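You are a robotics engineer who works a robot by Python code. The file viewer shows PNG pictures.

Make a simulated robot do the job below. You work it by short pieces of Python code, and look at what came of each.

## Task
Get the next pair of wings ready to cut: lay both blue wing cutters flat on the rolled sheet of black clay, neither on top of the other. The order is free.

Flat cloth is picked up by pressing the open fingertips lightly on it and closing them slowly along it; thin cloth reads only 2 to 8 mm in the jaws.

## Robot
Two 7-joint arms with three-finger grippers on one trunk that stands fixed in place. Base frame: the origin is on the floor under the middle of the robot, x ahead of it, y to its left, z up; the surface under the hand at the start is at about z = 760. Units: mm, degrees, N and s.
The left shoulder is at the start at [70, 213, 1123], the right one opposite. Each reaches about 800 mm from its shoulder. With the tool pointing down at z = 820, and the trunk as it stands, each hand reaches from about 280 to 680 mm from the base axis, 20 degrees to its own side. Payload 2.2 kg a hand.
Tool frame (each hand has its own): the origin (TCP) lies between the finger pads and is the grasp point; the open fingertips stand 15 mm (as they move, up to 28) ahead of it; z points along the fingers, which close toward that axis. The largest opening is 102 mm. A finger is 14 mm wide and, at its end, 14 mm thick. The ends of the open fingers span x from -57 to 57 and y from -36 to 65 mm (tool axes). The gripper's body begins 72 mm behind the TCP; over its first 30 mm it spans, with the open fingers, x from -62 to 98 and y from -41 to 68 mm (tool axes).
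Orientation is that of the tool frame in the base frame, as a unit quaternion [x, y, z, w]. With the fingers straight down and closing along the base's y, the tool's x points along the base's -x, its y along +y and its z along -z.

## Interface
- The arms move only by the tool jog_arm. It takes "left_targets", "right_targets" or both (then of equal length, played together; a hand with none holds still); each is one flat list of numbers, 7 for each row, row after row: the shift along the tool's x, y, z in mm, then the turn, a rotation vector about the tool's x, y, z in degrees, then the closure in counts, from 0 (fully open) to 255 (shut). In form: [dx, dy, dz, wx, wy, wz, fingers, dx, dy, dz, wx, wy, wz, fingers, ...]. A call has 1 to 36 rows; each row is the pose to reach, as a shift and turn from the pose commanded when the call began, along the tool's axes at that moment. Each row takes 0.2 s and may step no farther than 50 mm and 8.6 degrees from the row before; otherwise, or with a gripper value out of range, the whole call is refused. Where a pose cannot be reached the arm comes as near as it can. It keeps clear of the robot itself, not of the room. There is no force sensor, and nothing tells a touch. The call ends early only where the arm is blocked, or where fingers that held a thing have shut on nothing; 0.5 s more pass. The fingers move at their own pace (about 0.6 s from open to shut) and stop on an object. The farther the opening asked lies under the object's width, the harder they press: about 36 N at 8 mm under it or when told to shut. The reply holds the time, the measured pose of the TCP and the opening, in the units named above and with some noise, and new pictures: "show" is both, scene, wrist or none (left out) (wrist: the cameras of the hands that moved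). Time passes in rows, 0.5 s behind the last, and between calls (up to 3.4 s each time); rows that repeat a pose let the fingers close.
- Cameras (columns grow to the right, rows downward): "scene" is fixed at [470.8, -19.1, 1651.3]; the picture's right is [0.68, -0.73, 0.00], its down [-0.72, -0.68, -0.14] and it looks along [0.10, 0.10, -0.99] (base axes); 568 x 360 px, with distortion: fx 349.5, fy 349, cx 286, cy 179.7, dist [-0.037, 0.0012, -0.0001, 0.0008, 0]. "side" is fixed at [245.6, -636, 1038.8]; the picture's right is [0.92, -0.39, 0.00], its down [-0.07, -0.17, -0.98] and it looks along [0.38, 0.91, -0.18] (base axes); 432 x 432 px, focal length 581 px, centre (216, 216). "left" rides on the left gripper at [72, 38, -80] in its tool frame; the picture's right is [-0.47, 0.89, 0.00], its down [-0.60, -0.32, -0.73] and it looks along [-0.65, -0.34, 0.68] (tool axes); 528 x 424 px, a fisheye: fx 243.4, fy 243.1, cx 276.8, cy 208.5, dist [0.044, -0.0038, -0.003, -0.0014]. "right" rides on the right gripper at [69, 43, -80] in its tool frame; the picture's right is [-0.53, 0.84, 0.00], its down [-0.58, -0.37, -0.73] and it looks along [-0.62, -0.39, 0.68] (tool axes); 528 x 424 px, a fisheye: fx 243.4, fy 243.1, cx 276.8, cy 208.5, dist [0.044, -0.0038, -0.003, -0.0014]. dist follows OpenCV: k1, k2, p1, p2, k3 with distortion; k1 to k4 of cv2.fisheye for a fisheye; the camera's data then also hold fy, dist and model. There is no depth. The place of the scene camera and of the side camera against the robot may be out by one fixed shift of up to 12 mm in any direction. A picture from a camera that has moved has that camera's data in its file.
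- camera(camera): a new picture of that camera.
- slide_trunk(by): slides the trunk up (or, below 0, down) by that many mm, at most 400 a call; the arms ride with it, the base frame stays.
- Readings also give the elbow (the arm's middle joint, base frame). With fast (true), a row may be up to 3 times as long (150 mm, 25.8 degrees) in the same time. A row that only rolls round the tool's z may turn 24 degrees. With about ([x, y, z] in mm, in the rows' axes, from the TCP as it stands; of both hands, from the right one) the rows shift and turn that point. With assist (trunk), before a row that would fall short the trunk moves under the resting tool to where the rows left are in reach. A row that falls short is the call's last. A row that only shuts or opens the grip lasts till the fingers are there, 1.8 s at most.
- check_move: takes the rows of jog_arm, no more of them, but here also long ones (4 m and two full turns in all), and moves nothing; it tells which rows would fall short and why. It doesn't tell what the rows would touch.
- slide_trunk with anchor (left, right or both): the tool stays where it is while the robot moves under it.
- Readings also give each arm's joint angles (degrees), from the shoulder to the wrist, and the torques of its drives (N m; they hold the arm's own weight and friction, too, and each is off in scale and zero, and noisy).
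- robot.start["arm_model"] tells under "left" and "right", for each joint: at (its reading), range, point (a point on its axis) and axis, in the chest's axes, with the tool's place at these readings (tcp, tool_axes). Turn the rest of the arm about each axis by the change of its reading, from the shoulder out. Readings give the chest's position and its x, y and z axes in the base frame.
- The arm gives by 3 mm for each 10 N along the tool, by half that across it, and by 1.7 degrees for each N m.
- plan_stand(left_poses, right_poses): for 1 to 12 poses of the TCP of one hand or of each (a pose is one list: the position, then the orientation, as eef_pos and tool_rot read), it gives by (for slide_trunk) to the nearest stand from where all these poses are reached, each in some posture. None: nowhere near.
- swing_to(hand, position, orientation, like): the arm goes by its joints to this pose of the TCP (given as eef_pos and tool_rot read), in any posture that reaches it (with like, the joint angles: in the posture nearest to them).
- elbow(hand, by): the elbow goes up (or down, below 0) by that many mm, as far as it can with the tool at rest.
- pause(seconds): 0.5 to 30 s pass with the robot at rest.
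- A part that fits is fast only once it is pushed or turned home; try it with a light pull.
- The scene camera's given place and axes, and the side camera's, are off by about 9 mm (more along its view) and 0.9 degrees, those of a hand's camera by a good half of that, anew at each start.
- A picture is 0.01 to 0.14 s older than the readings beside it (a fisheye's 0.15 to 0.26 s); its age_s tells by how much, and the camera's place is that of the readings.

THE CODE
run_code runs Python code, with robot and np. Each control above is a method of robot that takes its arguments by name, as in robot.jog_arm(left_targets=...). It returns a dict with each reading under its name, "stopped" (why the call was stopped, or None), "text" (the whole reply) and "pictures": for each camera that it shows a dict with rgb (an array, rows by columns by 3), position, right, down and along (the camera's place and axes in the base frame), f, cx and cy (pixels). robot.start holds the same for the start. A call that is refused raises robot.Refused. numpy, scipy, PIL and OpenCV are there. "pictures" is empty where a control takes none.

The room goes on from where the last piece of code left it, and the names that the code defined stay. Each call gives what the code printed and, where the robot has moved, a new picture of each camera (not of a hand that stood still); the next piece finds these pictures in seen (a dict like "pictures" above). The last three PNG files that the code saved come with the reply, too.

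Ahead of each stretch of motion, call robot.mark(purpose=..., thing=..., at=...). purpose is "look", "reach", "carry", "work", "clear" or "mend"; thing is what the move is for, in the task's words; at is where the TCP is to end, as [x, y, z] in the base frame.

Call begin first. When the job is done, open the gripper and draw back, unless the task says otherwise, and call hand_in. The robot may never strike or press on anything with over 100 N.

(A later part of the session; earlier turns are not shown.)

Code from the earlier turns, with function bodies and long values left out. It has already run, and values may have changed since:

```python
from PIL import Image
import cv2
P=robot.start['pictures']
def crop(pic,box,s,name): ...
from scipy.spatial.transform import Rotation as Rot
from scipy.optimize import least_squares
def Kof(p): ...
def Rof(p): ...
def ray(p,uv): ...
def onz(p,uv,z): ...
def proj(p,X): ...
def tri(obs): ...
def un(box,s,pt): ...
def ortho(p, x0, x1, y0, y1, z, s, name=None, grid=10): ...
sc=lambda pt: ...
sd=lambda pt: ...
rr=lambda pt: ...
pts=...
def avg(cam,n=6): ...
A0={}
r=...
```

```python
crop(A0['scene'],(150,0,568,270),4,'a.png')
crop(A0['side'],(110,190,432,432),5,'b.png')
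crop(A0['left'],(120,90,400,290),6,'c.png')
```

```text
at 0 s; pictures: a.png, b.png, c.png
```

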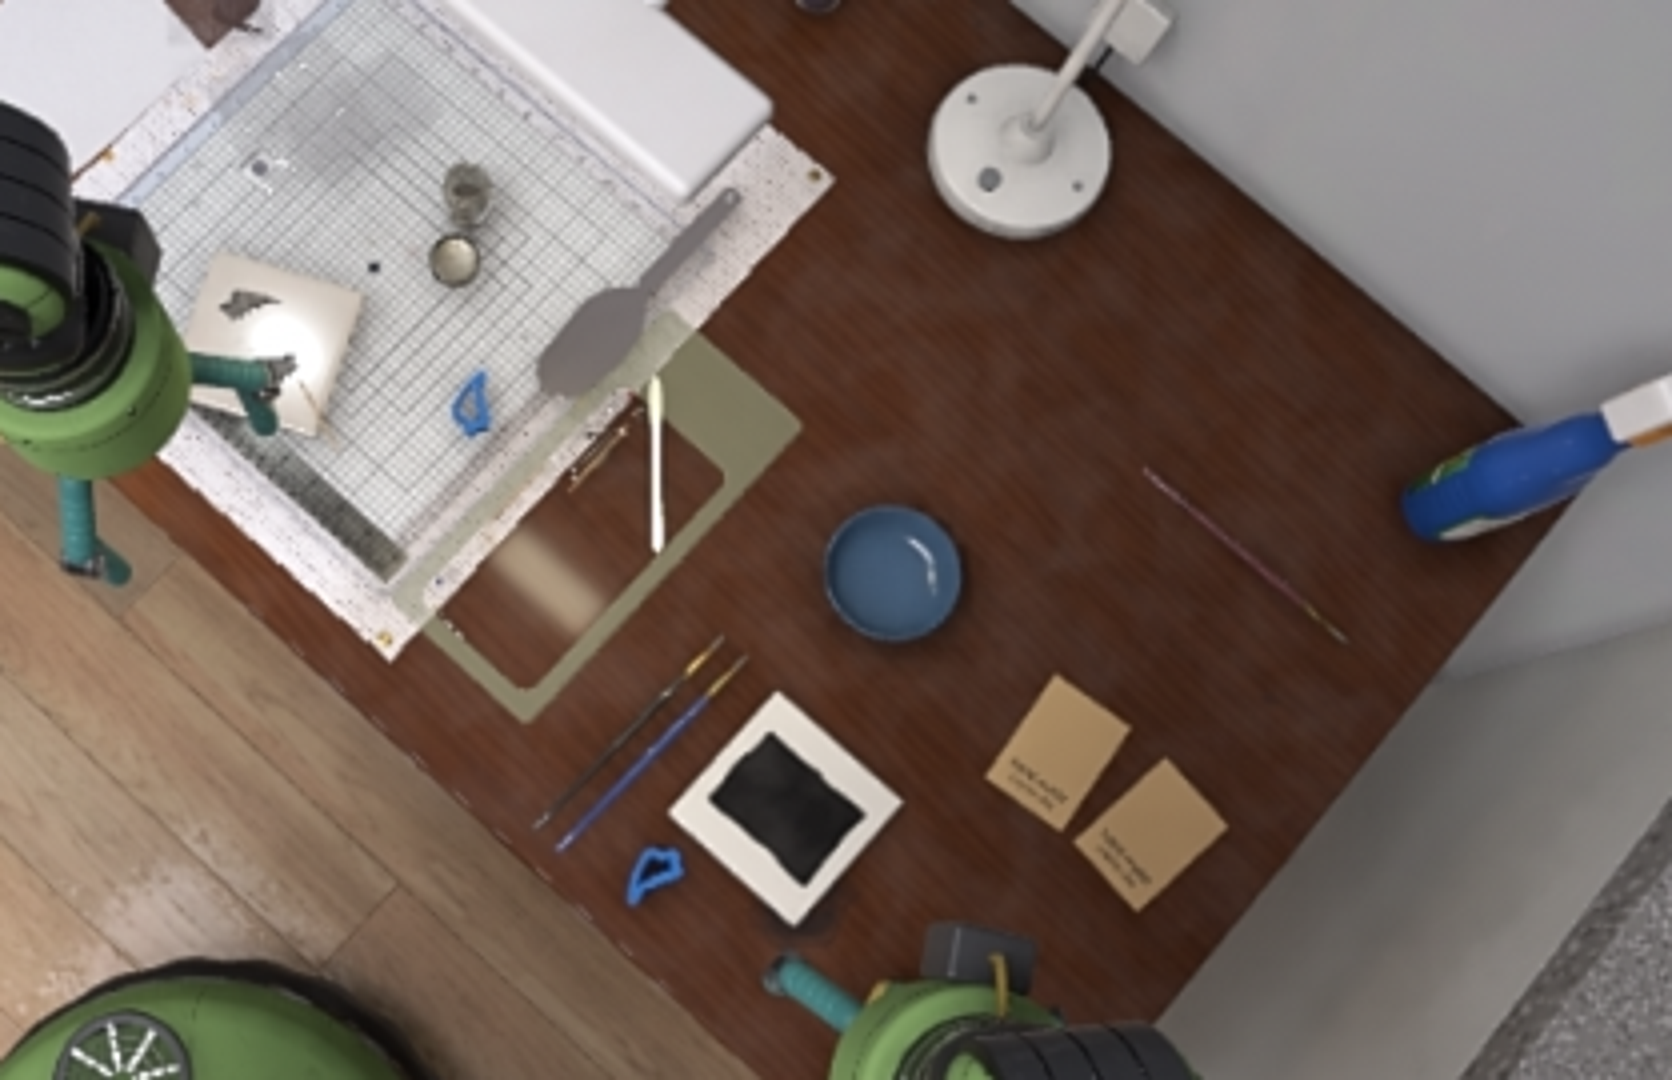

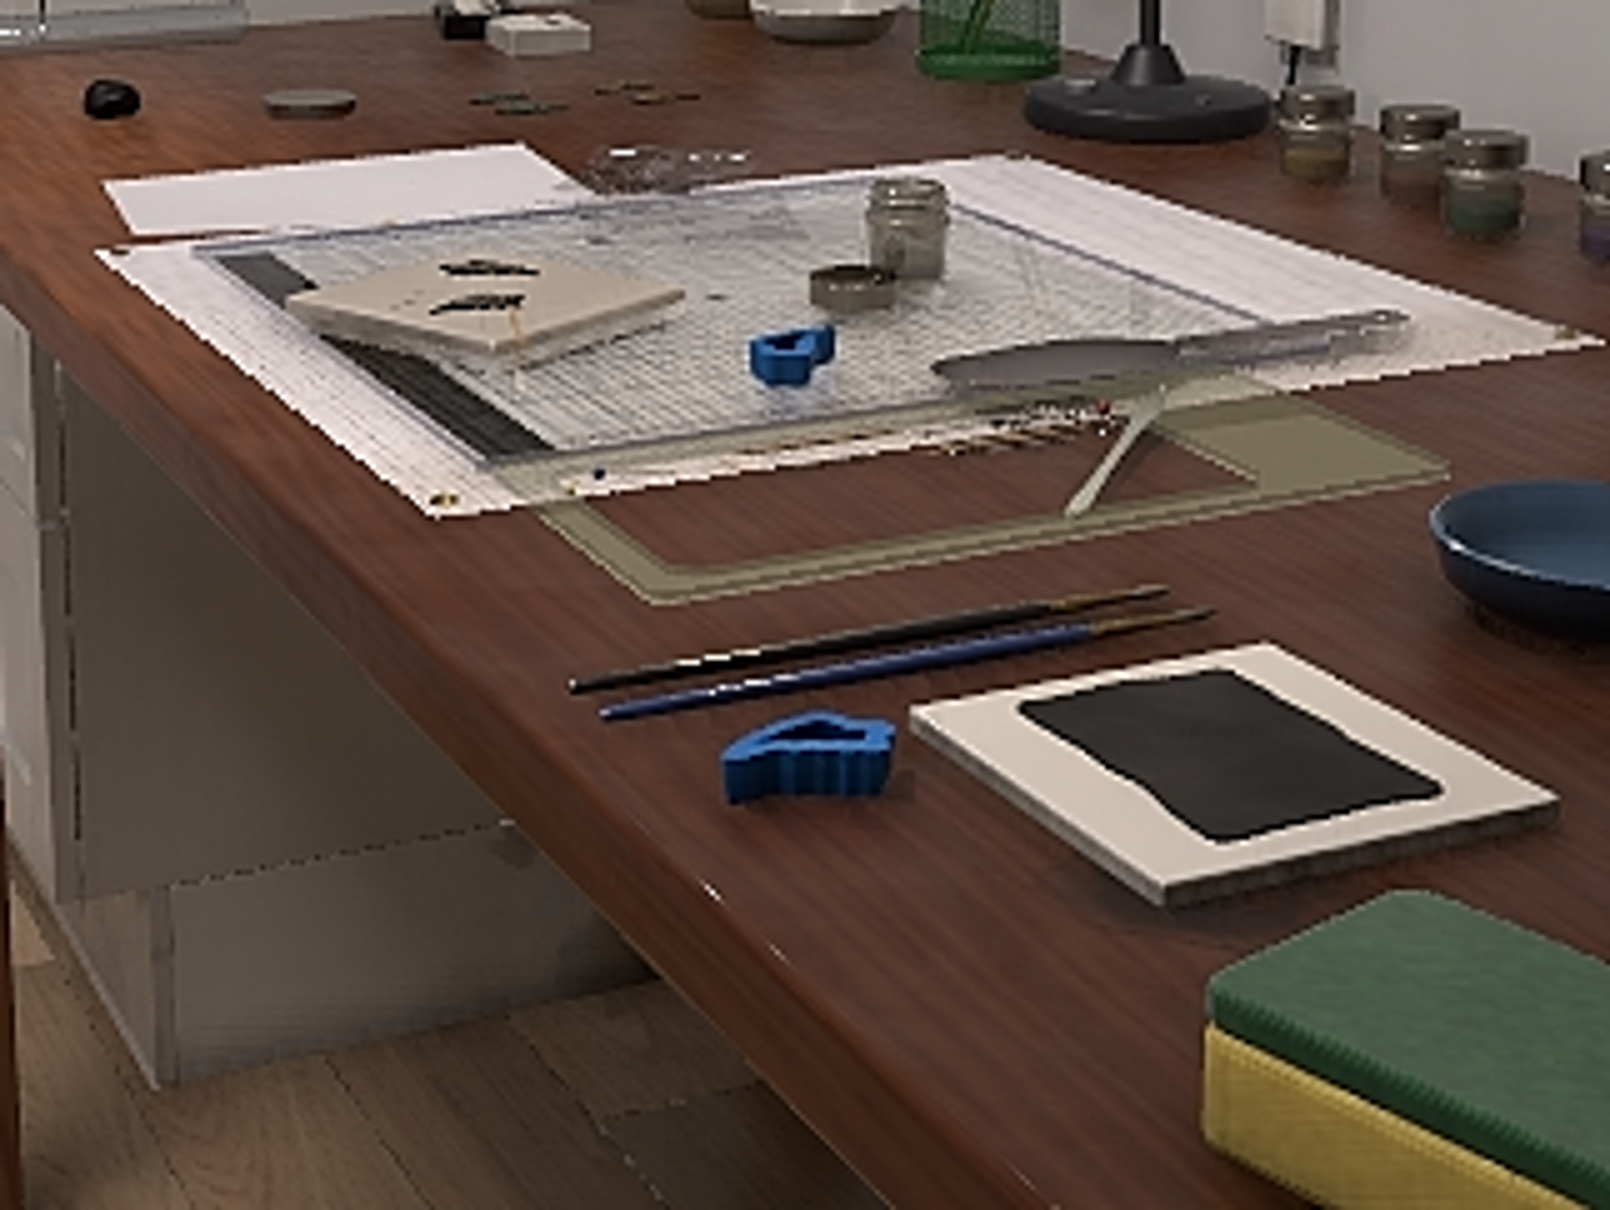

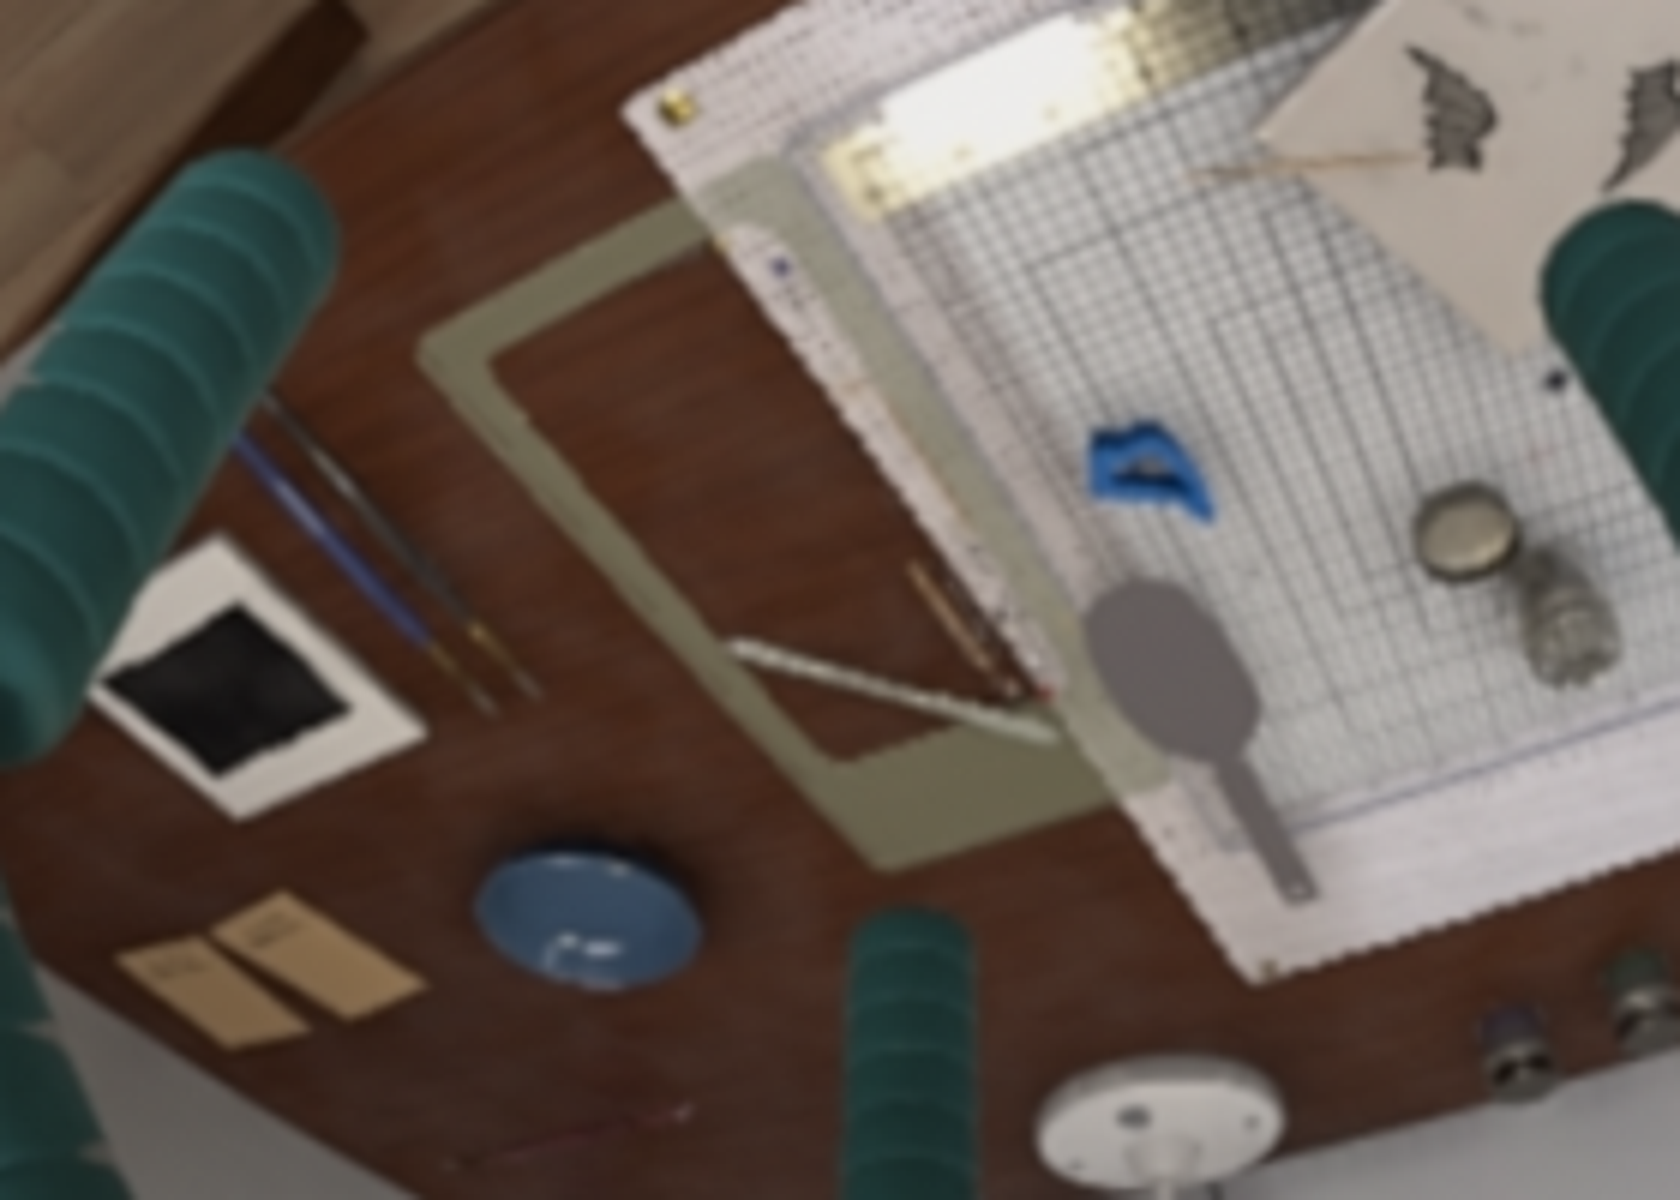

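```python
from scipy import ndimage as ndi
S=lambda pt:('scene',un((150,0),4,pt)); D=lambda pt:('side',un((110,190),5,pt)); L6=lambda pt:('left',un((120,90),6,pt))
L3=lambda pt:('left',un((0,0),3,pt)); R3=lambda pt:('right',un((0,0),3,pt)); R6=lambda pt:('right',rr(pt)); D4=lambda pt:('side',un((80,0),4,pt))
LM={
't_nl':[S((668,811)),D((910,708)),R6((553,298)),L6((218,532))],
't_fl':[S((777,690)),D((1268,642)),R6((686,659)),L6((430,735))],
't_fr':[S((903,802)),D((1558,798)),R6((336,824)),L6((240,822))],
't_nr':[S((794,926)),D((1163,888)),R6((153,493))],
'c_nl':[S((710,797)),D((1017,706)),R6((545,406)),L6((238,602))],
'c_fl':[S((770,732)),D((1228,668)),R6((617,608)),L6((351,712))],
'c_fr':[S((865,813)),D((1445,791)),R6((343,741)),L6((217,778))],
'c_nr':[S((805,886)),D((1221,844)),R6((241,551)),L6((102,682))],
'm_nr':[S((391,661)),D((433,518)),L6((620,112))],
'm_fr':[S((835,180)),D((1608,343)),L6((1256,987)),R3((1494,545))],
'm_nl':[D((92,251)),L3((1390,32))],
'pin1':[S((384,638)),D((443,499)),L6((676,108))],
'pin2':[S((814,175)),D((1563,334)),L6((1269,967)),R3((1505,534))],
'bead':[S((439,581)),D((598,473)),L6((781,265))],
'dot':[S((374,267)),D((716,297)),L6((1555,380))],
'dot2':[S((259,168)),D((596,240)),L3((1303,401))],
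'k1':[S((985,777)),L6((285,889)),R3((1022,489))],
'k2':[S((1057,673)),L6((430,986)),R3((1081,569))],
'k3':[S((1131,728)),L6((350,1022)),R3((1006,609))],
'k4':[S((1061,831)),L6((208,932)),R3((940,536))],
'k5':[S((1165,758)),L6((313,1030)),R3((968,624))],
'k6':[S((1228,826)),L6((228,1051)),R3((893,649))],
'k7':[S((1137,912)),L6((113,958)),R3((839,573))],
'pp':[D((102,182)),L3((1433,71))],
'pp2':[D((522,144)),L3((1563,377))],
'btn':[S((989,179)),L6((1133,1117))],
'tipA':[('scene',sc((438,829))),D((724,756)),R6((368,102))],
'tipB':[S((484,371)),D((832,326)),L6((1212,521))],
't2a':[S((315,436)),D((494,346)),L6((1257,137))],
't2b':[S((363,294)),D((684,290)),L6((1515,358))],
}
flat=['m_nr','m_fr','m_nl','k1','k2','k3','k4','k5','k6','k7','pp','pp2']
def toolT(r,h): return np.array(r[h+'_eef_pos'],float),Rot.from_quat(r[h+'_tool_rot']).as_matrix()
T0={h:toolT(robot.start,h) for h in('left','right')}
FA=np.radians([90,210,330]); FD=np.c_[np.cos(FA),np.sin(FA),np.zeros(3)]
def corr(p,x):
    q=dict(p); R=Rof(p); q['position']=p['position']+R@x[:3]; M=R@Rot.from_rotvec(np.radians(x[3:])).as_matrix()
    q['right'],q['down'],q['along']=M.T; return q
def tealedge(p,boxes):
    im=p['rgb'].astype(float); t=(im[...,1]+im[...,2])/2-im[...,0]
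    t=t/(im.mean(2)+20)
    big=cv2.resize(t,None,fx=4,fy=4,interpolation=cv2.INTER_CUBIC)
    cs,_=cv2.findContours((big>0.13).astype(np.uint8),cv2.RETR_EXTERNAL,cv2.CHAIN_APPROX_NONE)
    c=np.vstack([k[:,0] for k in cs if len(k)>200]); c=(c+.5)/4-.5
    g=ndi.gaussian_filter(im,(0.5,0.5,0)); gt=np.gradient(ndi.gaussian_filter((t>0.13)*1.,1.5))
    out=[]
    for b in boxes:
        e=c[(c[:,0]>b[0])&(c[:,0]<b[2])&(c[:,1]>b[1])&(c[:,1]<b[3])][::10]
        n=np.c_[ndi.map_coordinates(gt[1],e.T[::-1],order=1),ndi.map_coordinates(gt[0],e.T[::-1],order=1)]; n/=np.linalg.norm(n,axis=1,keepdims=True)+1e-9
        ss=np.arange(-2,2.01,.1); q=e[:,None]+n[:,None]*ss[None,:,None]
        v=np.stack([ndi.map_coordinates(g[...,i],[q[...,1],q[...,0]],order=3) for i in range(3)],-1)
        dv=np.linalg.norm(np.gradient(v,axis=1),axis=2)
        out.append(e+n*ss[dv.argmax(1)][:,None])
    return out
E={'right':tealedge(A0['right'],[(365,110,430,147),(260,235,300,300),(110,120,185,162)]),
   'left':tealedge(A0['left'],[(365,110,430,155),(250,235,300,300),(110,105,185,148)])}
def silh(p,T,uv,i,rad,ztip,rf=7.,rc=1.5):
    o=(p['position']-T[0])@T[1]; d=ray(p,uv)@T[1]
    ts=np.linspace(50,200,601); X=o+d[:,None]*ts[None,:,None]
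    a=np.linalg.norm(X[...,:2]-FD[i,:2]*rad,axis=2)-(rf-rc); b=X[...,2]-(ztip-rc)
    s=np.minimum(np.maximum(a,b),0)+np.hypot(np.maximum(a,0),np.maximum(b,0))-rc
    return s.min(1)
cams=['scene','side','left','right']; names=list(LM)
def tang(i): return np.array([-FD[i,1],FD[i,0],0])
# (hand, finger, kind, side sign, observation)
FO=[('left',2,'tip',0,D4((192,490))),('left',0,'tip',0,D4((259,483))),('left',1,'tip',0,D4((445,487))),
('right',2,'tip',0,D4((810,503))),('right',1,'tip',0,D4((1211,490))),
('right',1,'cap',1,D4((1262,256))),('right',2,'cap',-1,D4((828,247))),('left',1,'cap',1,D4((458,354))),('left',2,'cap',-1,D4((189,355))),
('right',2,'cap',1,R3((265,617))),('right',0,'cap',-1,R3((1384,574))),('left',2,'cap',1,L3((268,555))),('left',0,'cap',-1,L3((1386,587)))]
def unpack(x):
    C={c:corr(A0[c],x[6*i:6*i+6]) for i,c in enumerate(cams)}
    T={h:(T0[h][0]+x[24+6*i:27+6*i],T0[h][1]@Rot.from_rotvec(np.radians(x[27+6*i:30+6*i])).as_matrix()) for i,h in enumerate(['left','right'])}
    return C,T,x[36:44],x[44:].reshape(-1,3)
def res(x,verbose=False):
    C,T,g,X=unpack(x); r=[]
    rad,ztip,kr,kz,kt,zt,rf,rc=g
    for n,Xi in zip(names,X):
        for c,uv in LM[n]:
            e=proj(C[c],Xi)[0]-uv; r+=list(e/0.35)
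            if verbose and np.abs(e).max()>0.6: print(n,c,e)
        if n in flat: r.append((Xi[2]-zt)/0.4)
    for h,i,k,s,(c,uv) in FO:
        q=FD[i]*rad+[0,0,ztip] if k=='tip' else FD[i]*kr+[0,0,kz]+s*kt*tang(i)
        e=proj(C[c],T[h][0]+T[h][1]@q)[0]-uv; r+=list(e/0.4)
        if verbose: print(h,i,k,c,e)
    for h in E:
        for i in range(3):
            e=silh(C[h],T[h],E[h][i],i,rad,ztip,rf,rc); r+=list(e/0.6)
            if verbose: print(h,i,len(e),round(e.mean(),2),round(e.std(),2))
    pr=np.r_[[9]*3,[.7]*3,[9]*3,[.7]*3,[3.5]*3,[.4]*3,[3.5]*3,[.4]*3,[1]*3,[.2]*3,[1]*3,[.2]*3]
    r+=list(x[:36]/pr); r+=[(rad-57.5)/.7,(ztip-15.3)/.5,(rf-7)/.2,(rc-1.5)/1]
    return np.array(r)
x0=np.r_[np.zeros(36),57.5,15,65,-35,9,758,7,1.5,np.concatenate([tri([(A0[c],uv) for c,uv in LM[n]])[0] for n in names])]
sol=least_squares(res,x0,loss='soft_l1',diff_step=None,x_scale=1.0,max_nfev=40)
res(sol.x,True); C,T,g,X=unpack(sol.x)
np.set_printoptions(precision=2)
print(sol.cost,sol.x[:36].reshape(-1,6),g)
for n,Xi in zip(names,X): print(n,Xi)
for h in T: print(h,(C[h]['position']-T[h][0])@T[h][1],(T[h][1].T@Rof(C[h])).T)
```

```text
t_nl left [0.  1.3]
c_fl side [-0.6 -0. ]
m_fr scene [ 0.2 -1.1]
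k1 left [-0.3  0.7]
k6 left [ 0.2 -0.7]
pp side [ 5.9 10.2]
left 2 tip side [0.3 0.1]
left 0 tip side [0.1 0.1]
left 1 tip side [-0.  -0.5]
right 2 tip side [ 0.1 -0.3]
right 1 tip side [0.3 0.3]
right 1 cap side [-0.2 -0.1]
right 2 cap side [-0.   0.1]
left 1 cap side [-0.2  0. ]
left 2 cap side [-0.1 -0.2]
right 2 cap right [-0.1  0.1]
right 0 cap right [ 0.  -0.2]
left 2 cap left [-0.2 -0.1]
left 0 cap left [-0.3  0.1]
right 0 32 0.44 0.88
right 1 49 -0.11 0.14
right 2 31 -0.05 0.18
left 0 30 0.01 0.12
left 1 51 -0.07 0.27
left 2 32 0.1 0.19
116.38611007602204 [[  3.4    7.34 -12.89   0.37   1.12   0.44]
 [ -0.68  -1.35  -3.    -0.23  -0.27   0.61]
 [ -0.55  -1.01   3.09  -0.13   0.29   0.06]
 [ -1.39  -2.18   6.24  -0.19  -0.28   0.47]
 [ -0.86  -0.73   0.17   0.19   0.02   0.01]
 [  0.38  -1.72   0.39  -0.08  -0.11   0.05]] [ 58.11  15.16  65.2  -34.56   7.72 759.75   6.9    2.2 ]
t_nl [586.05 -47.92 764.52]
t_fl [693.84 -46.95 764.69]
t_fr [ 693.56 -155.42  765.5 ]
t_nr [ 585.8  -156.13  764.42]
c_nl [609.3  -60.78 766.36]
c_fl [669.24 -62.27 767.04]
c_fr [ 670.99 -143.29  766.02]
c_nr [ 609.41 -144.24  765.13]
m_nr [536.91 152.49 759.78]
m_fr [999.49 163.13 759.71]
m_nl [529.44 546.94 759.71]
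pin1 [544.23 165.6  760.79]
pin2 [988.44 173.79 761.31]
bead [596.41 165.4  762.22]
dot [727.64 349.49 763.03]
dot2 [726.3  459.37 763.43]
k1 [ 744.21 -185.61  759.6 ]
k2 [ 829.9  -176.32  759.6 ]
k3 [ 836.13 -236.72  759.86]
k4 [ 750.62 -246.    759.77]
k5 [ 835.87 -266.19  759.69]
k6 [ 829.46 -325.69  759.89]
k7 [ 743.57 -317.09  759.74]
pp [553.2  571.34 759.98]
pp2 [784.39 687.03 759.64]
btn [1059.31   79.94  778.78]
tipA [524.54 -69.78 771.36]
tipB [719.45 239.07 778.79]
t2a [612.8  292.86 770.77]
t2b [708.02 338.31 770.63]
left [ 68.17  36.05 -76.81] [[-0.46  0.89 -0.  ]
 [-0.6  -0.32 -0.73]
 [-0.65 -0.33  0.68]]
right [ 65.87  43.04 -74.97] [[-0.54  0.84 -0.  ]
 [-0.57 -0.37 -0.73]
 [-0.62 -0.4   0.68]]
at 0 s; pictures: none, as the robot has not moved
```

```python
LM['pp'][0]=D((130,235))
E['right'][0]=E['right'][0][np.abs(silh(C['right'],T['right'],E['right'][0],0,g[0],g[1],g[6],g[7]))<0.8]
sol=least_squares(res,sol.x,loss='soft_l1',max_nfev=40)
C,T,g,X=unpack(sol.x); XL=dict(zip(names,X))
print(sol.cost,sol.x[:36].reshape(-1,6),g)
for n in ['t_nl','t_fl','t_fr','t_nr','c_nl','c_fl','c_fr','c_nr','tipA','tipB','t2a','t2b','dot']: print(n,XL[n])
CX={c:sol.x[6*i:6*i+6].copy() for i,c in enumerate(cams)}
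a=np.hstack([ortho(C[c],505,590,-110,-30,772,8) for c in['right','scene']]);Image.fromarray(a).save('a.png')
a=np.hstack([ortho(C[c],660,750,185,265,777,8) for c in['left','scene']]);Image.fromarray(a).save('b.png')
im=Image.new('RGB',(1500,600))
im.paste(Image.fromarray(A0['side']['rgb']).crop((246,322,296,362)).resize((750,600),Image.BICUBIC),(0,0))
im.paste(Image.fromarray(A0['side']['rgb']).crop((246,242,296,282)).resize((750,600),Image.BICUBIC),(750,0)); im.save('c.png')
R0=np.diag([-1.,1,-1])
def ori(yaw,tilt=0,az=0):
    # yaw about base z from the start pose; fingers lean outward toward azimuth az
    ax=np.array([np.sin(np.radians(az)),-np.cos(np.radians(az)),0])
    return Rot.from_rotvec(ax*np.radians(tilt)).as_matrix()@Rot.from_euler('z',yaw,degrees=True).as_matrix()@R0
def pose(p,R): return [float(v) for v in p]+[float(v) for v in Rot.from_matrix(R).as_quat()]
for t in [8,10,12,14,16,18,20]:
    R=ori(0,t,0); p=np.array([697,226,768])-R[:,2]*28
    R2=ori(0,t,-28); p2=np.array([639,-83,768])-R2[:,2]*28
    print(t,robot.plan_stand(left_poses=[pose(p,R)])['text'],'|',robot.plan_stand(left_poses=[pose(p2,R2)])['text'])
for t in [0,2,4]:
    R=ori(0,t,9); p=np.array([639,-123,768])-R[:,2]*28
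    print(t,robot.plan_stand(right_poses=[pose(p,R)])['text'])
```

```text
55.98305939702071 [[  2.29   6.92 -11.38   0.41   1.12   0.44]
 [ -1.28  -1.38  -0.51  -0.2   -0.26   0.64]
 [ -0.07  -1.17   3.07  -0.11   0.35   0.1 ]
 [  0.51  -3.05   5.84  -0.2   -0.31   0.46]
 [ -0.74  -0.13   0.22   0.14   0.03   0.02]
 [  0.61   0.28   0.19  -0.07  -0.1    0.06]] [ 58.06  15.2   65.17 -34.45   7.79 759.85   6.89   2.03]
t_nl [586.04 -46.26 764.77]
t_fl [693.66 -45.33 764.9 ]
t_fr [ 693.4  -153.59  765.62]
t_nr [ 585.8  -154.25  764.55]
c_nl [609.25 -59.1  766.58]
c_fl [669.11 -60.61 767.24]
c_fr [ 670.86 -141.47  766.15]
c_nr [ 609.37 -142.39  765.27]
tipA [524.64 -68.03 771.56]
tipB [719.26 240.09 779.18]
t2a [612.76 293.78 771.24]
t2b [707.9  339.19 771.08]
dot [727.47 350.38 763.5 ]
8 by: None | by: None
10 by: None | by: None
12 by: None | by: None
14 by: None | by: None
16 by: None | by: None
18 by: -100.0 | by: None
20 by: -100.0 | by: None
0 by: None
2 by: None
4 by: None
at 0 s; pictures: scene, side, a.png, b.png, c.png
```

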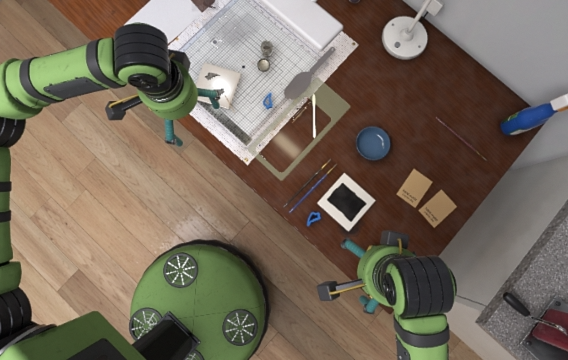

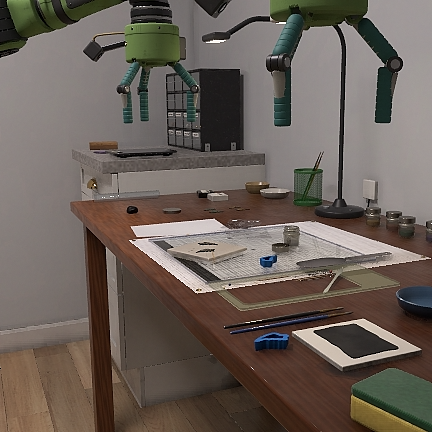

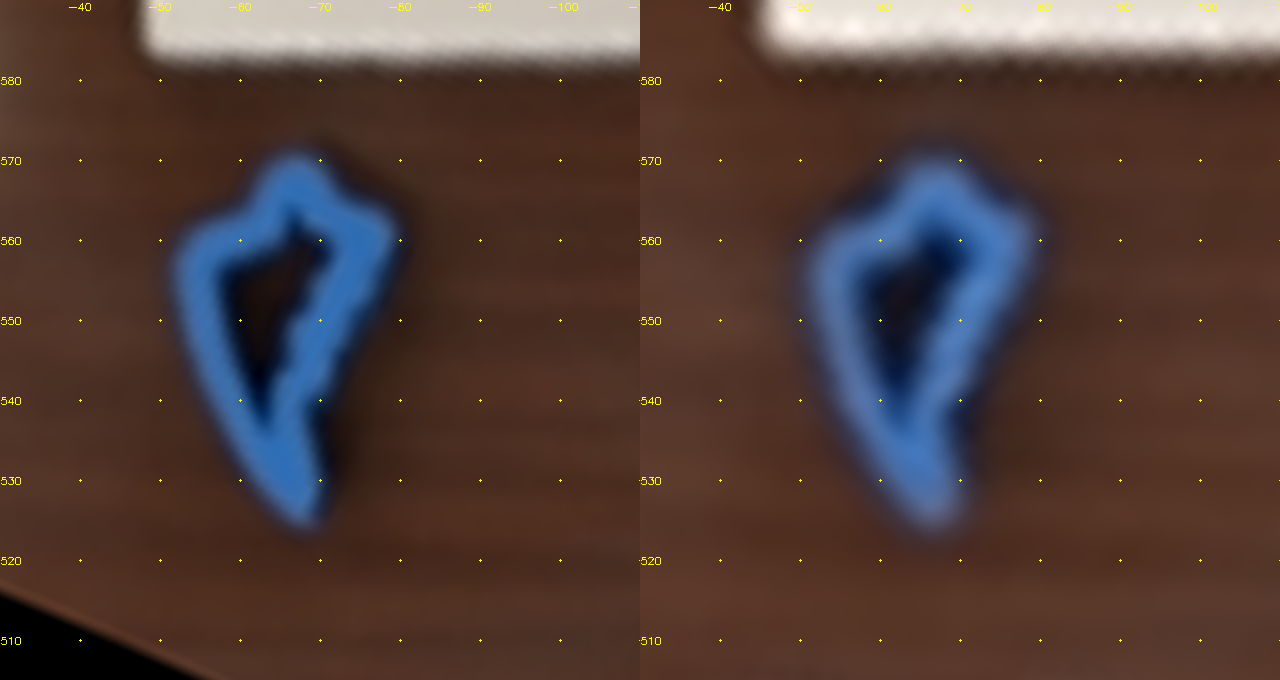

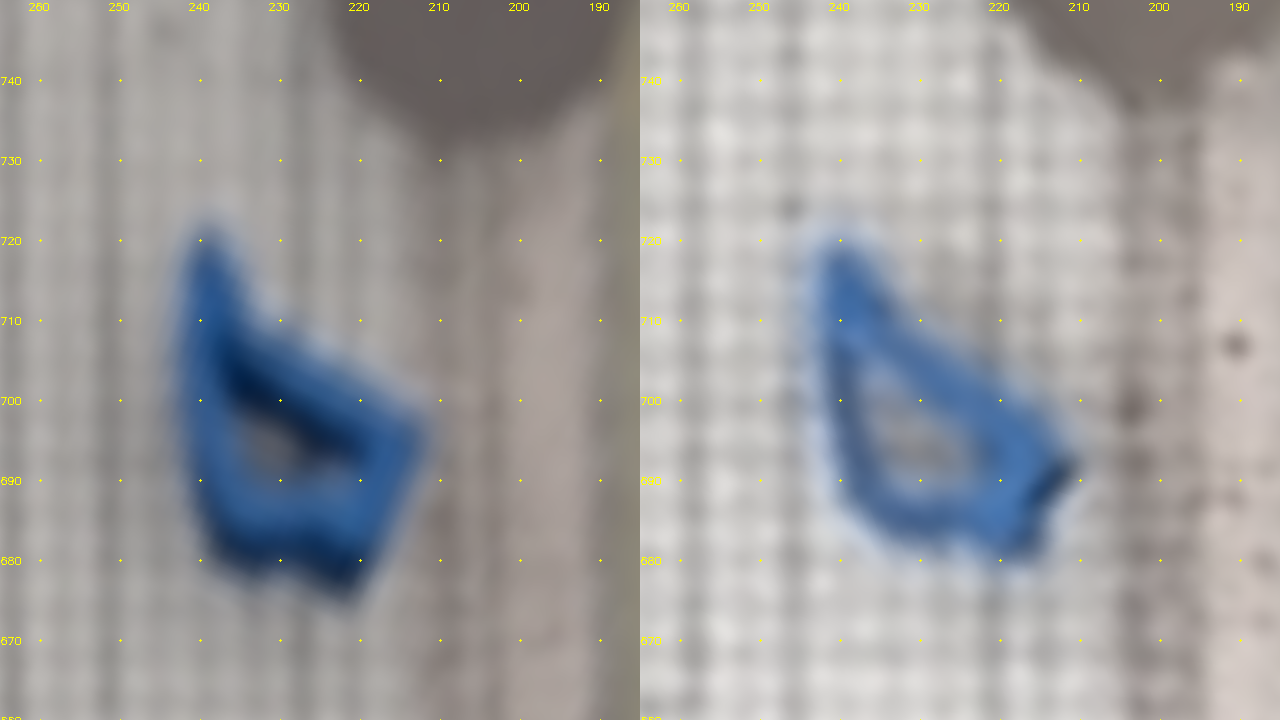

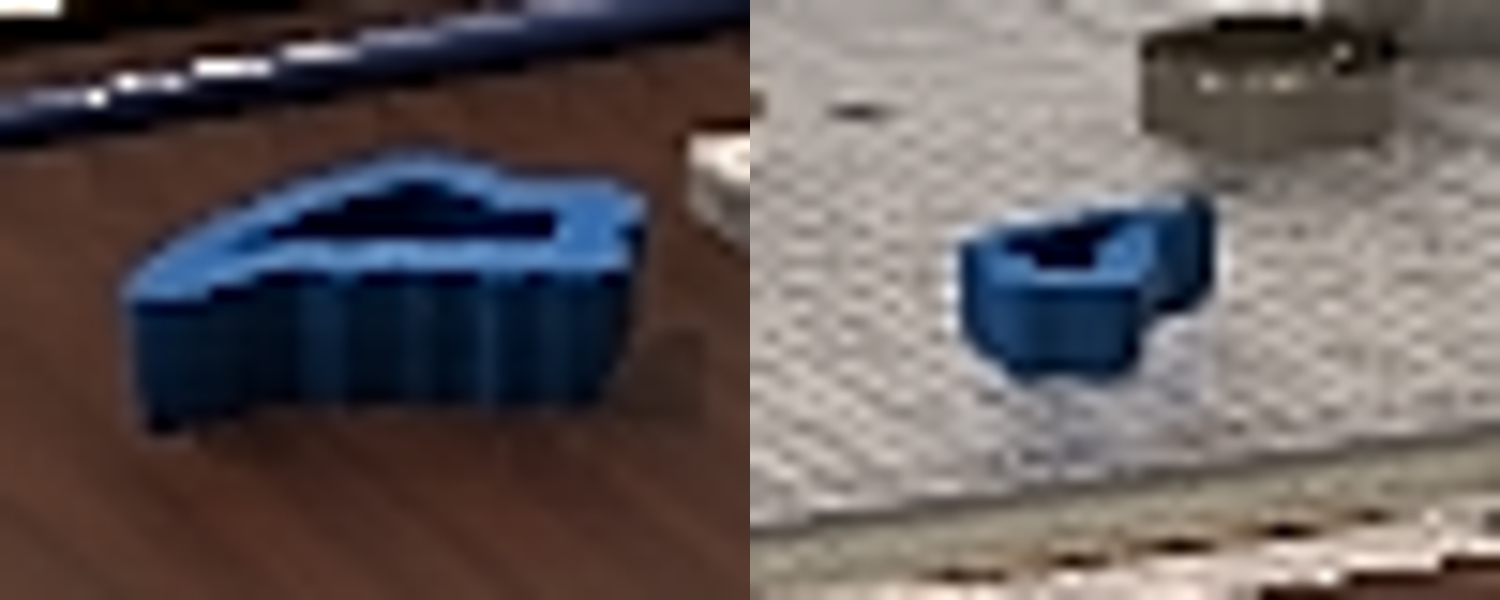

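```python
def row(T,p,R,f):
    return [float(v) for v in np.r_[(np.array(p)-T[0])@T[1],np.degrees(Rot.from_matrix(T[1].T@R).as_rotvec()),f]]
for t in [10,12,14,16,18]:
    R=ori(0,t,0); p=np.array([696,230,768+125])-R[:,2]*28
    print('pickB',t,robot.check_move(left_targets=row(T0['left'],p,R,0))['text'])
for t in [12,14,16,18,20,22]:
    R=ori(0,t,-27); p=np.array([633,-80,768+125])-R[:,2]*28
    print('placeB',t,robot.check_move(left_targets=row(T0['left'],p,R,0))['text'])
for t in [0,2,4,6]:
    R=ori(0,t,9); p=np.array([640,-121,768+125])-R[:,2]*28
    print('placeA',t,robot.check_move(right_targets=row(T0['right'],p,R,0))['text'])
```

```text
pickB 10 every row is in reach
pickB 12 every row is in reach
pickB 14 every row is in reach
pickB 16 every row is in reach
pickB 18 every row is in reach
placeB 12 every row is in reach
placeB 14 every row is in reach
placeB 16 every row is in reach
placeB 18 every row is in reach
placeB 20 every row is in reach
placeB 22 every row is in reach
placeA 0 every row is in reach
placeA 2 every row is in reach
placeA 4 every row is in reach
placeA 6 every row is in reach
at 0 s; pictures: scene, side
```

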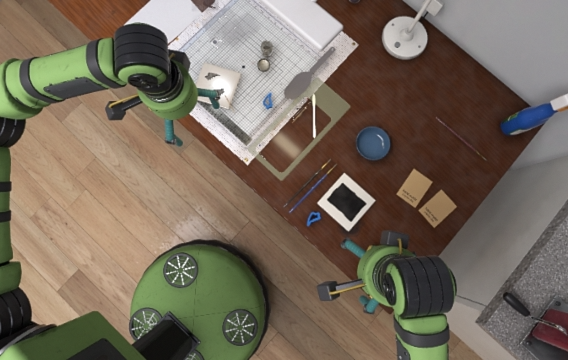

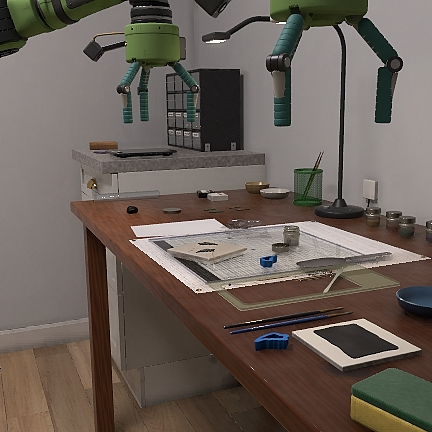

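```python
AM=robot.start['arm_model']
def fk(h,q):
    m=AM[h]; R=np.eye(3); t=np.zeros(3); pts=[]
    for i in range(7):
        a=np.array(m['axis'][i]); a/=np.linalg.norm(a); p=np.array(m['point'][i])
        pts.append(R@p+t)
        Ri=Rot.from_rotvec(a*np.radians(q[i]-m['at'][i])).as_matrix()
        t=R@(p-Ri@p)+t; R=R@Ri
    return R@np.array(m['tcp'])+t,R@np.array(m['tool_axes']).T,np.array(pts)
for e in [2,6,12,18,24,30,36,45]:
    q=list(AM['left']['at']);q[3]=e; _,_,pp=fk('left',q); print(e,np.linalg.norm(pp[5]-pp[1]))
for t in [4,6,8,9]:
    R=ori(0,t,0); p=np.array([696,230,768+125])-R[:,2]*28
    print('pickB',t,np.linalg.norm(p-R[:,2]*213.5-[70,213.3,1122.7]),robot.check_move(left_targets=row(T0['left'],p,R,0))['text'])
# outline of A from the right camera
s=8; im=ortho(C['right'],505,590,-110,-30,772,s,grid=0).astype(float)
m=(im[...,2]-im[...,0])>45
cs,_=cv2.findContours(m.astype(np.uint8),cv2.RETR_EXTERNAL,cv2.CHAIN_APPROX_NONE); c=max(cs,key=len)[:,0]
OA=np.c_[590-c[:,1]/s,-30-c[:,0]/s]; OA=ndi.gaussian_filter1d(OA,4,axis=0,mode='wrap')[::2]
print(OA.min(0),OA.max(0),len(OA))
from scipy.spatial import cKDTree
def sdf_of(O):
    kd=cKDTree(O); cc=O.astype(np.float32)
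    def f(p):
        d,i=kd.query(p); return d,O[i]
    return f
def contacts(O,c,ang,rf=7):
    out=[]
    for k in range(3):
        a=np.radians(ang+120*k); d=np.array([np.cos(a),np.sin(a)]); v=O-c
        u=v@d; w=v@[-d[1],d[0]]; ok=np.abs(w)<rf
        r=np.where(ok,u+np.sqrt(np.maximum(rf**2-w**2,0)),-1e9); i=r.argmax()
        n=(c+d*r[i]-O[i])/rf
        out.append((r[i],O[i],np.degrees(np.arctan2(np.cross(d,n),d@n))))
    return out
def center_for(O,ang,c0):
    f=lambda c:(lambda r:r-r.mean())(np.array([k[0] for k in contacts(O,c,ang)]))
    c=least_squares(f,c0,diff_step=1e-4).x; return c,contacts(O,c,ang)
for ang in range(0,120,6):
    c,k=center_for(OA,ang,np.array([550.,-64]))
    print(ang,c,[round(a[0],1) for a in k],[round(a[2]) for a in k])
```

```text
2 580.8543225089903
6 582.1564998409217
12 582.7817222300093
18 581.8120870410605
24 579.2502645530581
30 575.1033101781387
36 569.3826461575987
45 557.8865946759685
pickB 4 609.4858150926834 left hand would fall short: row 1 (row 1: the arm is stretched; short by 35.0 mm and 1.0 degrees; no clear posture reaches the last pose from here; it does with the tool turned by [21.0, -21.0, 2.0] degrees about the base axes; with assist the robot looks for a place from which the rows are in reach)
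pickB 6 601.0797632340457 left hand would fall short: row 1 (row 1: the arm is stretched; short by 25.0 mm and 1.0 degrees; no clear posture reaches the last pose from here; it does with the tool turned by [21.0, -21.0, 2.0] degrees about the base axes; with assist the robot looks for a place from which the rows are in reach)
pickB 8 592.7003793035534 left hand would fall short: row 1 (row 1: the arm is stretched; short by 13.0 mm and 0.0 degrees; no clear posture reaches the last pose from here; it does with the tool turned by [0.0, -15.0, 0.0] degrees about the base axes; with assist the robot looks for a place from which the rows are in reach)
pickB 9 588.5242869272297 left hand would fall short: row 1 (row 1: the arm is stretched; short by 8.0 mm and 0.0 degrees; no clear posture reaches the last pose from here; it does with the tool turned by [0.0, -15.0, 0.0] degrees about the base axes; with assist the robot looks for a place from which the rows are in reach)
[525.06 -79.38] [570.25 -52.06] 411
0 [556.6  -64.09] [np.float64(20.2), np.float64(20.2), np.float64(20.2)] [15, -13, -8]
6 [555.72 -63.8 ] [np.float64(20.3), np.float64(20.3), np.float64(20.3)] [21, -16, -9]
12 [554.34 -63.44] [np.float64(20.2), np.float64(20.2), np.float64(20.2)] [30, -21, -14]
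18 [552.45 -63.2 ] [np.float64(20.1), np.float64(20.1), np.float64(20.1)] [38, -23, -18]
24 [550.78 -63.05] [np.float64(20.1), np.float64(20.1), np.float64(20.1)] [-4, -26, -22]
30 [550.03 -62.87] [np.float64(20.8), np.float64(20.8), np.float64(20.8)] [1, -30, -23]
36 [548.93 -62.69] [np.float64(21.6), np.float64(21.6), np.float64(21.6)] [3, -38, -27]
42 [547.43 -62.72] [np.float64(22.3), np.float64(22.3), np.float64(22.3)] [13, -37, -35]
48 [545.5  -63.02] [np.float64(22.8), np.float64(22.8), np.float64(22.8)] [21, -39, -39]
54 [543.28 -63.72] [np.float64(23.0), np.float64(23.0), np.float64(23.0)] [30, -29, -44]
60 [541.2  -65.02] [np.float64(22.7), np.float64(22.7), np.float64(22.7)] [36, -17, -50]
66 [541.07 -66.74] [np.float64(23.0), np.float64(23.0), np.float64(23.0)] [35, 2, -54]
72 [543.71 -68.47] [np.float64(24.1), np.float64(24.1), np.float64(24.1)] [27, 27, -43]
78 [547.29 -68.97] [np.float64(24.1), np.float64(24.1), np.float64(24.1)] [20, 52, -21]
84 [550.86 -68.03] [np.float64(22.9), np.float64(22.9), np.float64(22.9)] [10, 68, 0]
90 [554.49 -66.05] [np.float64(20.9), np.float64(20.9), np.float64(20.9)] [6, 29, -19]
96 [555.96 -65.81] [np.float64(20.7), np.float64(20.7), np.float64(20.7)] [4, 33, -15]
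102 [557.   -65.31] [np.float64(20.4), np.float64(20.4), np.float64(20.4)] [-6, 23, -5]
108 [557.28 -64.87] [np.float64(20.3), np.float64(20.3), np.float64(20.3)] [-8, 14, 4]
114 [557.13 -64.42] [np.float64(20.2), np.float64(20.2), np.float64(20.2)] [-11, 4, 9]
at 0 s; pictures: scene, side
```

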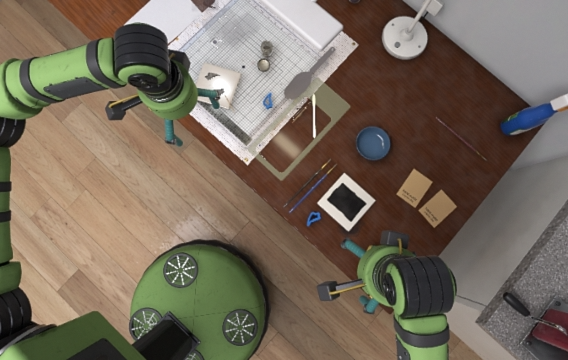

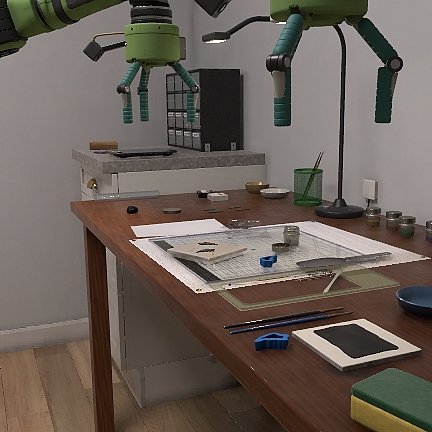

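```python
def R2(a): a=np.radians(a); return np.array([[np.cos(a),-np.sin(a)],[np.sin(a),np.cos(a)]])
cA,_=center_for(OA,23,np.array([550.,-63])); print(cA,_)
MA=(OA-cA)@R2(-23).T      # model: grasp centre at origin, notch finger along +x
MB=MA*[1,-1]
def place(M,c,a): return M@R2(a).T+c
s=8; im=ortho(C['scene'],660,750,185,265,776,s,grid=0).astype(float)
m=(im[...,2]-im[...,0])>50
cs,_=cv2.findContours(m.astype(np.uint8),cv2.RETR_EXTERNAL,cv2.CHAIN_APPROX_NONE); c=max(cs,key=len)[:,0]
OB=np.c_[750-c[:,1]/s,265-c[:,0]/s]; kd=cKDTree(OB)
fB=least_squares(lambda x:kd.query(place(MB,x[:2],x[2]))[0],[695.6,231,186]); print(fB.x,np.sqrt(2*fB.cost/len(MB)))
im=ortho(C['right'],595,685,-150,-50,766.5,s,grid=0).astype(float)
cs,_=cv2.findContours((im.mean(2)<115).astype(np.uint8),cv2.RETR_EXTERNAL,cv2.CHAIN_APPROX_NONE); c=max(cs,key=len)[:,0]
CL=np.c_[685-c[:,1]/s,-50-c[:,0]/s]; kc=cKDTree(CL); print(CL.min(0),CL.max(0))
def draw(im,pts,x1,y1,s,col):
    cv2.polylines(im,[np.round(np.c_[(y1-pts[:,1])*s,(x1-pts[:,0])*s]).astype(np.int32)],True,col,1)
circ=np.c_[np.cos(np.linspace(0,6.28,40)),np.sin(np.linspace(0,6.28,40))]
im=ortho(C['right'],580,700,-165,-35,766.5,s)
pB=([635,-80.],158); pA=([642,-120.5],38)
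for M,(c,a),col in[(MB,pB,(0,160,255)),(MA,pA,(0,255,255))]:
    o=place(M,c,a); draw(im,o,700,-35,s,col); print('margin',kc.query(o)[0].min())
    for k in range(3):
        for r in(20,26): draw(im,circ*7+c+R2(a+120*k)[:,0]*r,700,-35,s,(255,0,0) if M is MA else (0,120,0))
Image.fromarray(im).save('a.png')
for z in[1000,1100,1150,1200,1250,1300]:
    Xh=onz(C['scene'],[(320,49),(342,27),(262,0)],z); print(z,Xh.round(),proj(C['side'],Xh).round().tolist())
```

```text
[550.89 -63.07] [(np.float64(19.992083283975607), array([562.97, -58.25]), np.float64(2.2825646885694044)), (np.float64(19.99208328394669), array([538.  , -57.33]), np.float64(-26.953870676807423)), (np.float64(19.992083283879843), array([552.  , -76.88]), np.float64(-23.413860922621765))]
[695.45 231.15 189.25] 0.5108907965358053
[ 607.5  -143.12] [671.75 -56.75]
margin 5.848808805908069
margin 6.503410469476852
1000 [[ 793.  163. 1000.]
 [ 862.  163. 1000.]
 [ 794.  326. 1000.]] [[340.0, 128.0], [375.0, 127.0], [290.0, 126.0]]
1100 [[ 744.  135. 1100.]
 [ 802.  134. 1100.]
 [ 744.  273. 1100.]] [[326.0, 63.0], [358.0, 63.0], [281.0, 68.0]]
1150 [[ 719.  120. 1150.]
 [ 772.  120. 1150.]
 [ 719.  246. 1150.]] [[317.0, 26.0], [348.0, 28.0], [276.0, 36.0]]
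1200 [[ 694.  106. 1200.]
 [ 742.  106. 1200.]
 [ 695.  220. 1200.]] [[308.0, -13.0], [337.0, -11.0], [270.0, 1.0]]
1250 [[ 670.   92. 1250.]
 [ 712.   91. 1250.]
 [ 670.  193. 1250.]] [[299.0, -55.0], [326.0, -53.0], [264.0, -38.0]]
1300 [[ 645.   77. 1300.]
 [ 682.   77. 1300.]
 [ 645.  166. 1300.]] [[289.0, -102.0], [314.0, -98.0], [258.0, -81.0]]
at 0 s; pictures: a.png
```

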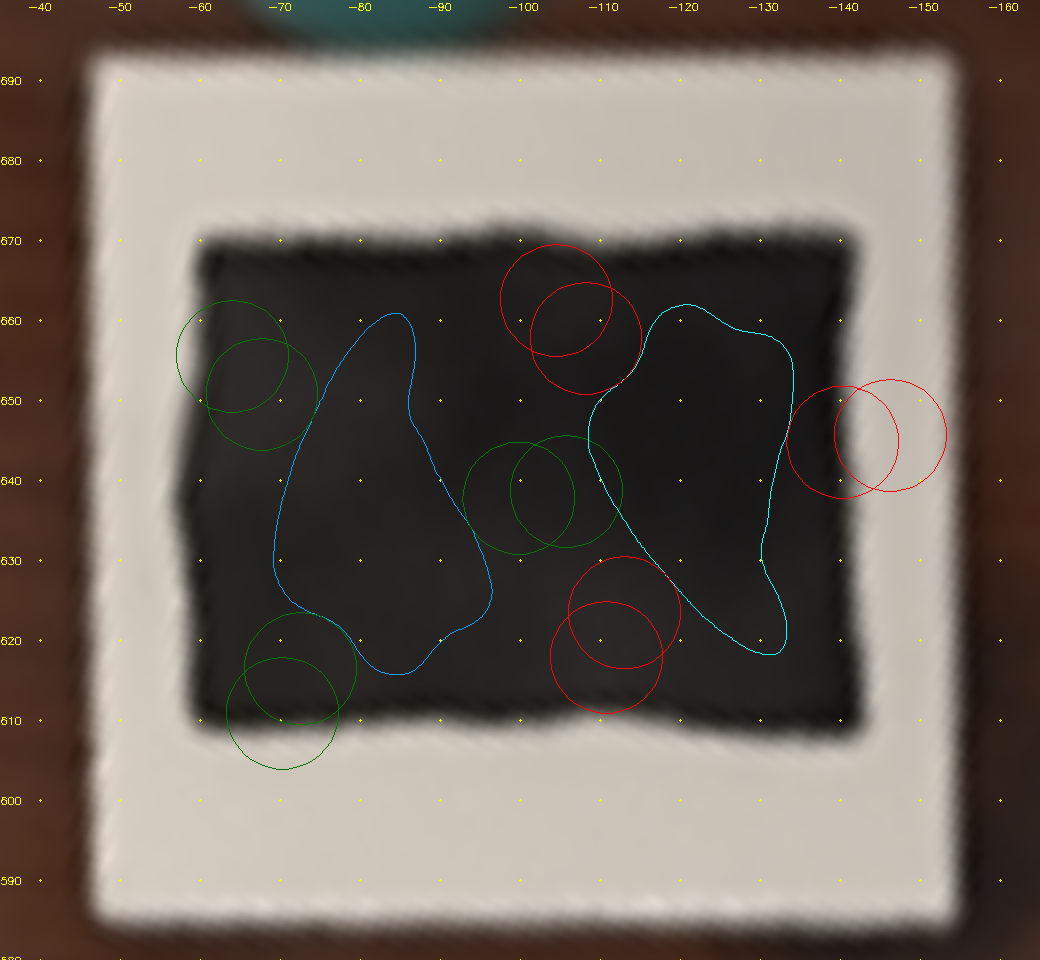

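```python
from scipy.spatial.transform import Slerp
from scipy.special import comb
ch=np.array(robot.start['chest position'])
cmd={h:(np.array(AM[h]['tcp'])+ch,R0.copy()) for h in AM}; grip={'left':0,'right':0}
TIP=28.
def tcp(tip,R): return np.array(tip,float)-R[:,2]*TIP
def path(h,ctrl,R,f,n,frot=1.0,fgrip=(0,1.0),rot0=0.):
    # Bezier path through control points, eased; returns list of (p,R,f)
    p0,Ra=cmd[h]; Pc=np.array([p0]+[np.array(c,float) for c in ctrl]); k=len(Pc)-1
    u=np.linspace(0,1,400); Bz=sum(comb(k,i)*(u**i*(1-u)**(k-i))[:,None]*Pc[i] for i in range(k+1))
    sl=np.r_[0,np.cumsum(np.linalg.norm(np.diff(Bz,axis=0),axis=1)+1e-9)]; sl/=sl[-1]
    sp=Slerp([0,1],Rot.from_matrix([Ra,R])); out=[]
    ez=lambda t:(lambda t:t*t*(3-2*t))(np.clip(t,0,1))
    for j in range(1,n+1):
        t=j/n; p=np.array([np.interp(ez(t),sl,Bz[:,i]) for i in range(3)])
        out.append((p,sp(ez((t-rot0)/(frot-rot0))).as_matrix(),round(grip[h]+(f-grip[h])*float(np.clip((t-fgrip[0])/(fgrip[1]-fgrip[0]),0,1)))))
    return out
def rows(h,pl): return sum([row(cmd[h],*w) for w in pl],[])
def go(left=None,right=None,**kw):
    global last
    a={h+'_targets':rows(h,pl) for h,pl in(('left',left),('right',right)) if pl}
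    r=robot.jog_arm(**a,**kw); last=r
    for h,pl in(('left',left),('right',right)):
        if pl:
            cmd[h]=(pl[-1][0],pl[-1][1]); grip[h]=pl[-1][2]; Tm=toolT(r,h)
            print(h,'cmd',cmd[h][0],'err',Tm[0]-cmd[h][0],np.degrees(Rot.from_matrix(Tm[1]@cmd[h][1].T).as_rotvec()),'w',r[h+'_grip_width'],r[h+'_joint angles'],r[h+'_joint torques'])
    print('stopped',r['stopped'],'chest',r['chest position'])
    return r
RB=ori(-20.75,12.5,1.6); RBp=ori(-51,14,-27.5)
rw=[]
for tip,R in[([689,231,802],RB),([695.5,231,771],RB),([690,225,815],RB),([630,-75,815],RBp),([635,-80,772],RBp)]:
    rw+=row(cmd['left'],tcp(tip,R)+[0,0,108],R,150)
print(robot.check_move(left_targets=rw)['text'])
```

```text
every row is in reach
at 0 s; pictures: scene, side
```

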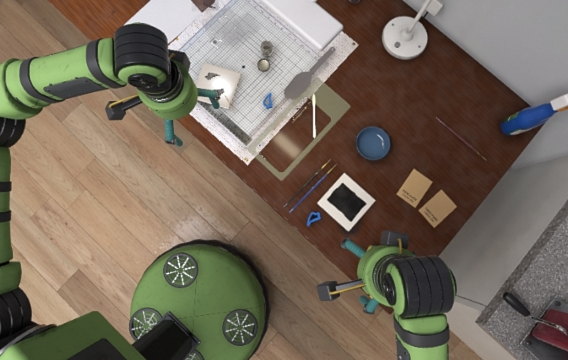

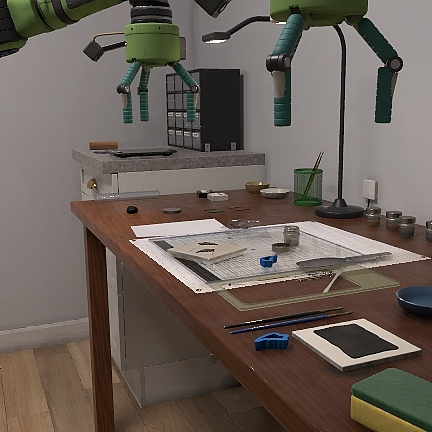

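```python
robot.mark(purpose='reach',thing='blue wing cutter on the cutting mat',at=[float(v) for v in tcp([695.5,231,771],RB)])
r1=robot.slide_trunk(by=-108); print(r1['text'])
dz=r1['chest position'][2]-ch[2]
for h in cmd: cmd[h]=(cmd[h][0]+[0,0,dz],cmd[h][1])
A1={c:avg(c,4)[0] for c in cams}
pre=tcp([689,231,802],RB)
r2=go(left=path('left',[[650,233,900],pre],RB,140,12,frot=0.85))
A2={c:avg(c,4)[0] for c in ['scene','side','left']}
```

```text
clock: 2.0
left_eef_pos: [510.4, 257.1, 923.7]
left_tool_rot: [-0.001, 1.0, 0.001, 0.001]
left_grip_width: 99.9
left_joint angles: [101.5, 47.0, -84.2, 87.3, 97.4, -104.5, 41.7]
left_joint torques: [11.89, -0.05, 8.3, -0.13, -0.19, -0.06, 0.09]
left_elbow: [291.2, 413.2, 1063.6]
right_eef_pos: [528.2, -183.4, 932.5]
right_tool_rot: [0.0, 1.0, -0.001, 0.0]
right_grip_width: 99.8
right_joint angles: [102.9, 35.2, -85.3, 81.5, -81.2, 103.4, -132.2]
right_joint torques: [15.07, -0.96, 3.84, -3.86, -0.55, -0.42, 0.04]
right_elbow: [325.5, -365.4, 1078.2]
trunk travel left (down, up): [-553.0, 387.0]
chest position: [0.8, 0.4, 1014.0]
chest axes: [[1.0, 0.0, 0.0003], [0.0, 1.0, 0.0], [-0.0003, 0.0, 1.0]]
left cmd [682.94 230.83 829.34] err [-0.84  0.87  0.56] [-0.08 -0.04 -0.  ] w 43.7 [90.7, 20.2, -84.5, 38.7, 81.7, -82.3, -2.2] [16.21, 0.72, 6.37, 0.57, -0.35, 0.26, 0.08]
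stopped None chest [1.2, 0.4, 1014.0]
at 5 s; pictures: scene, right, left, side
```

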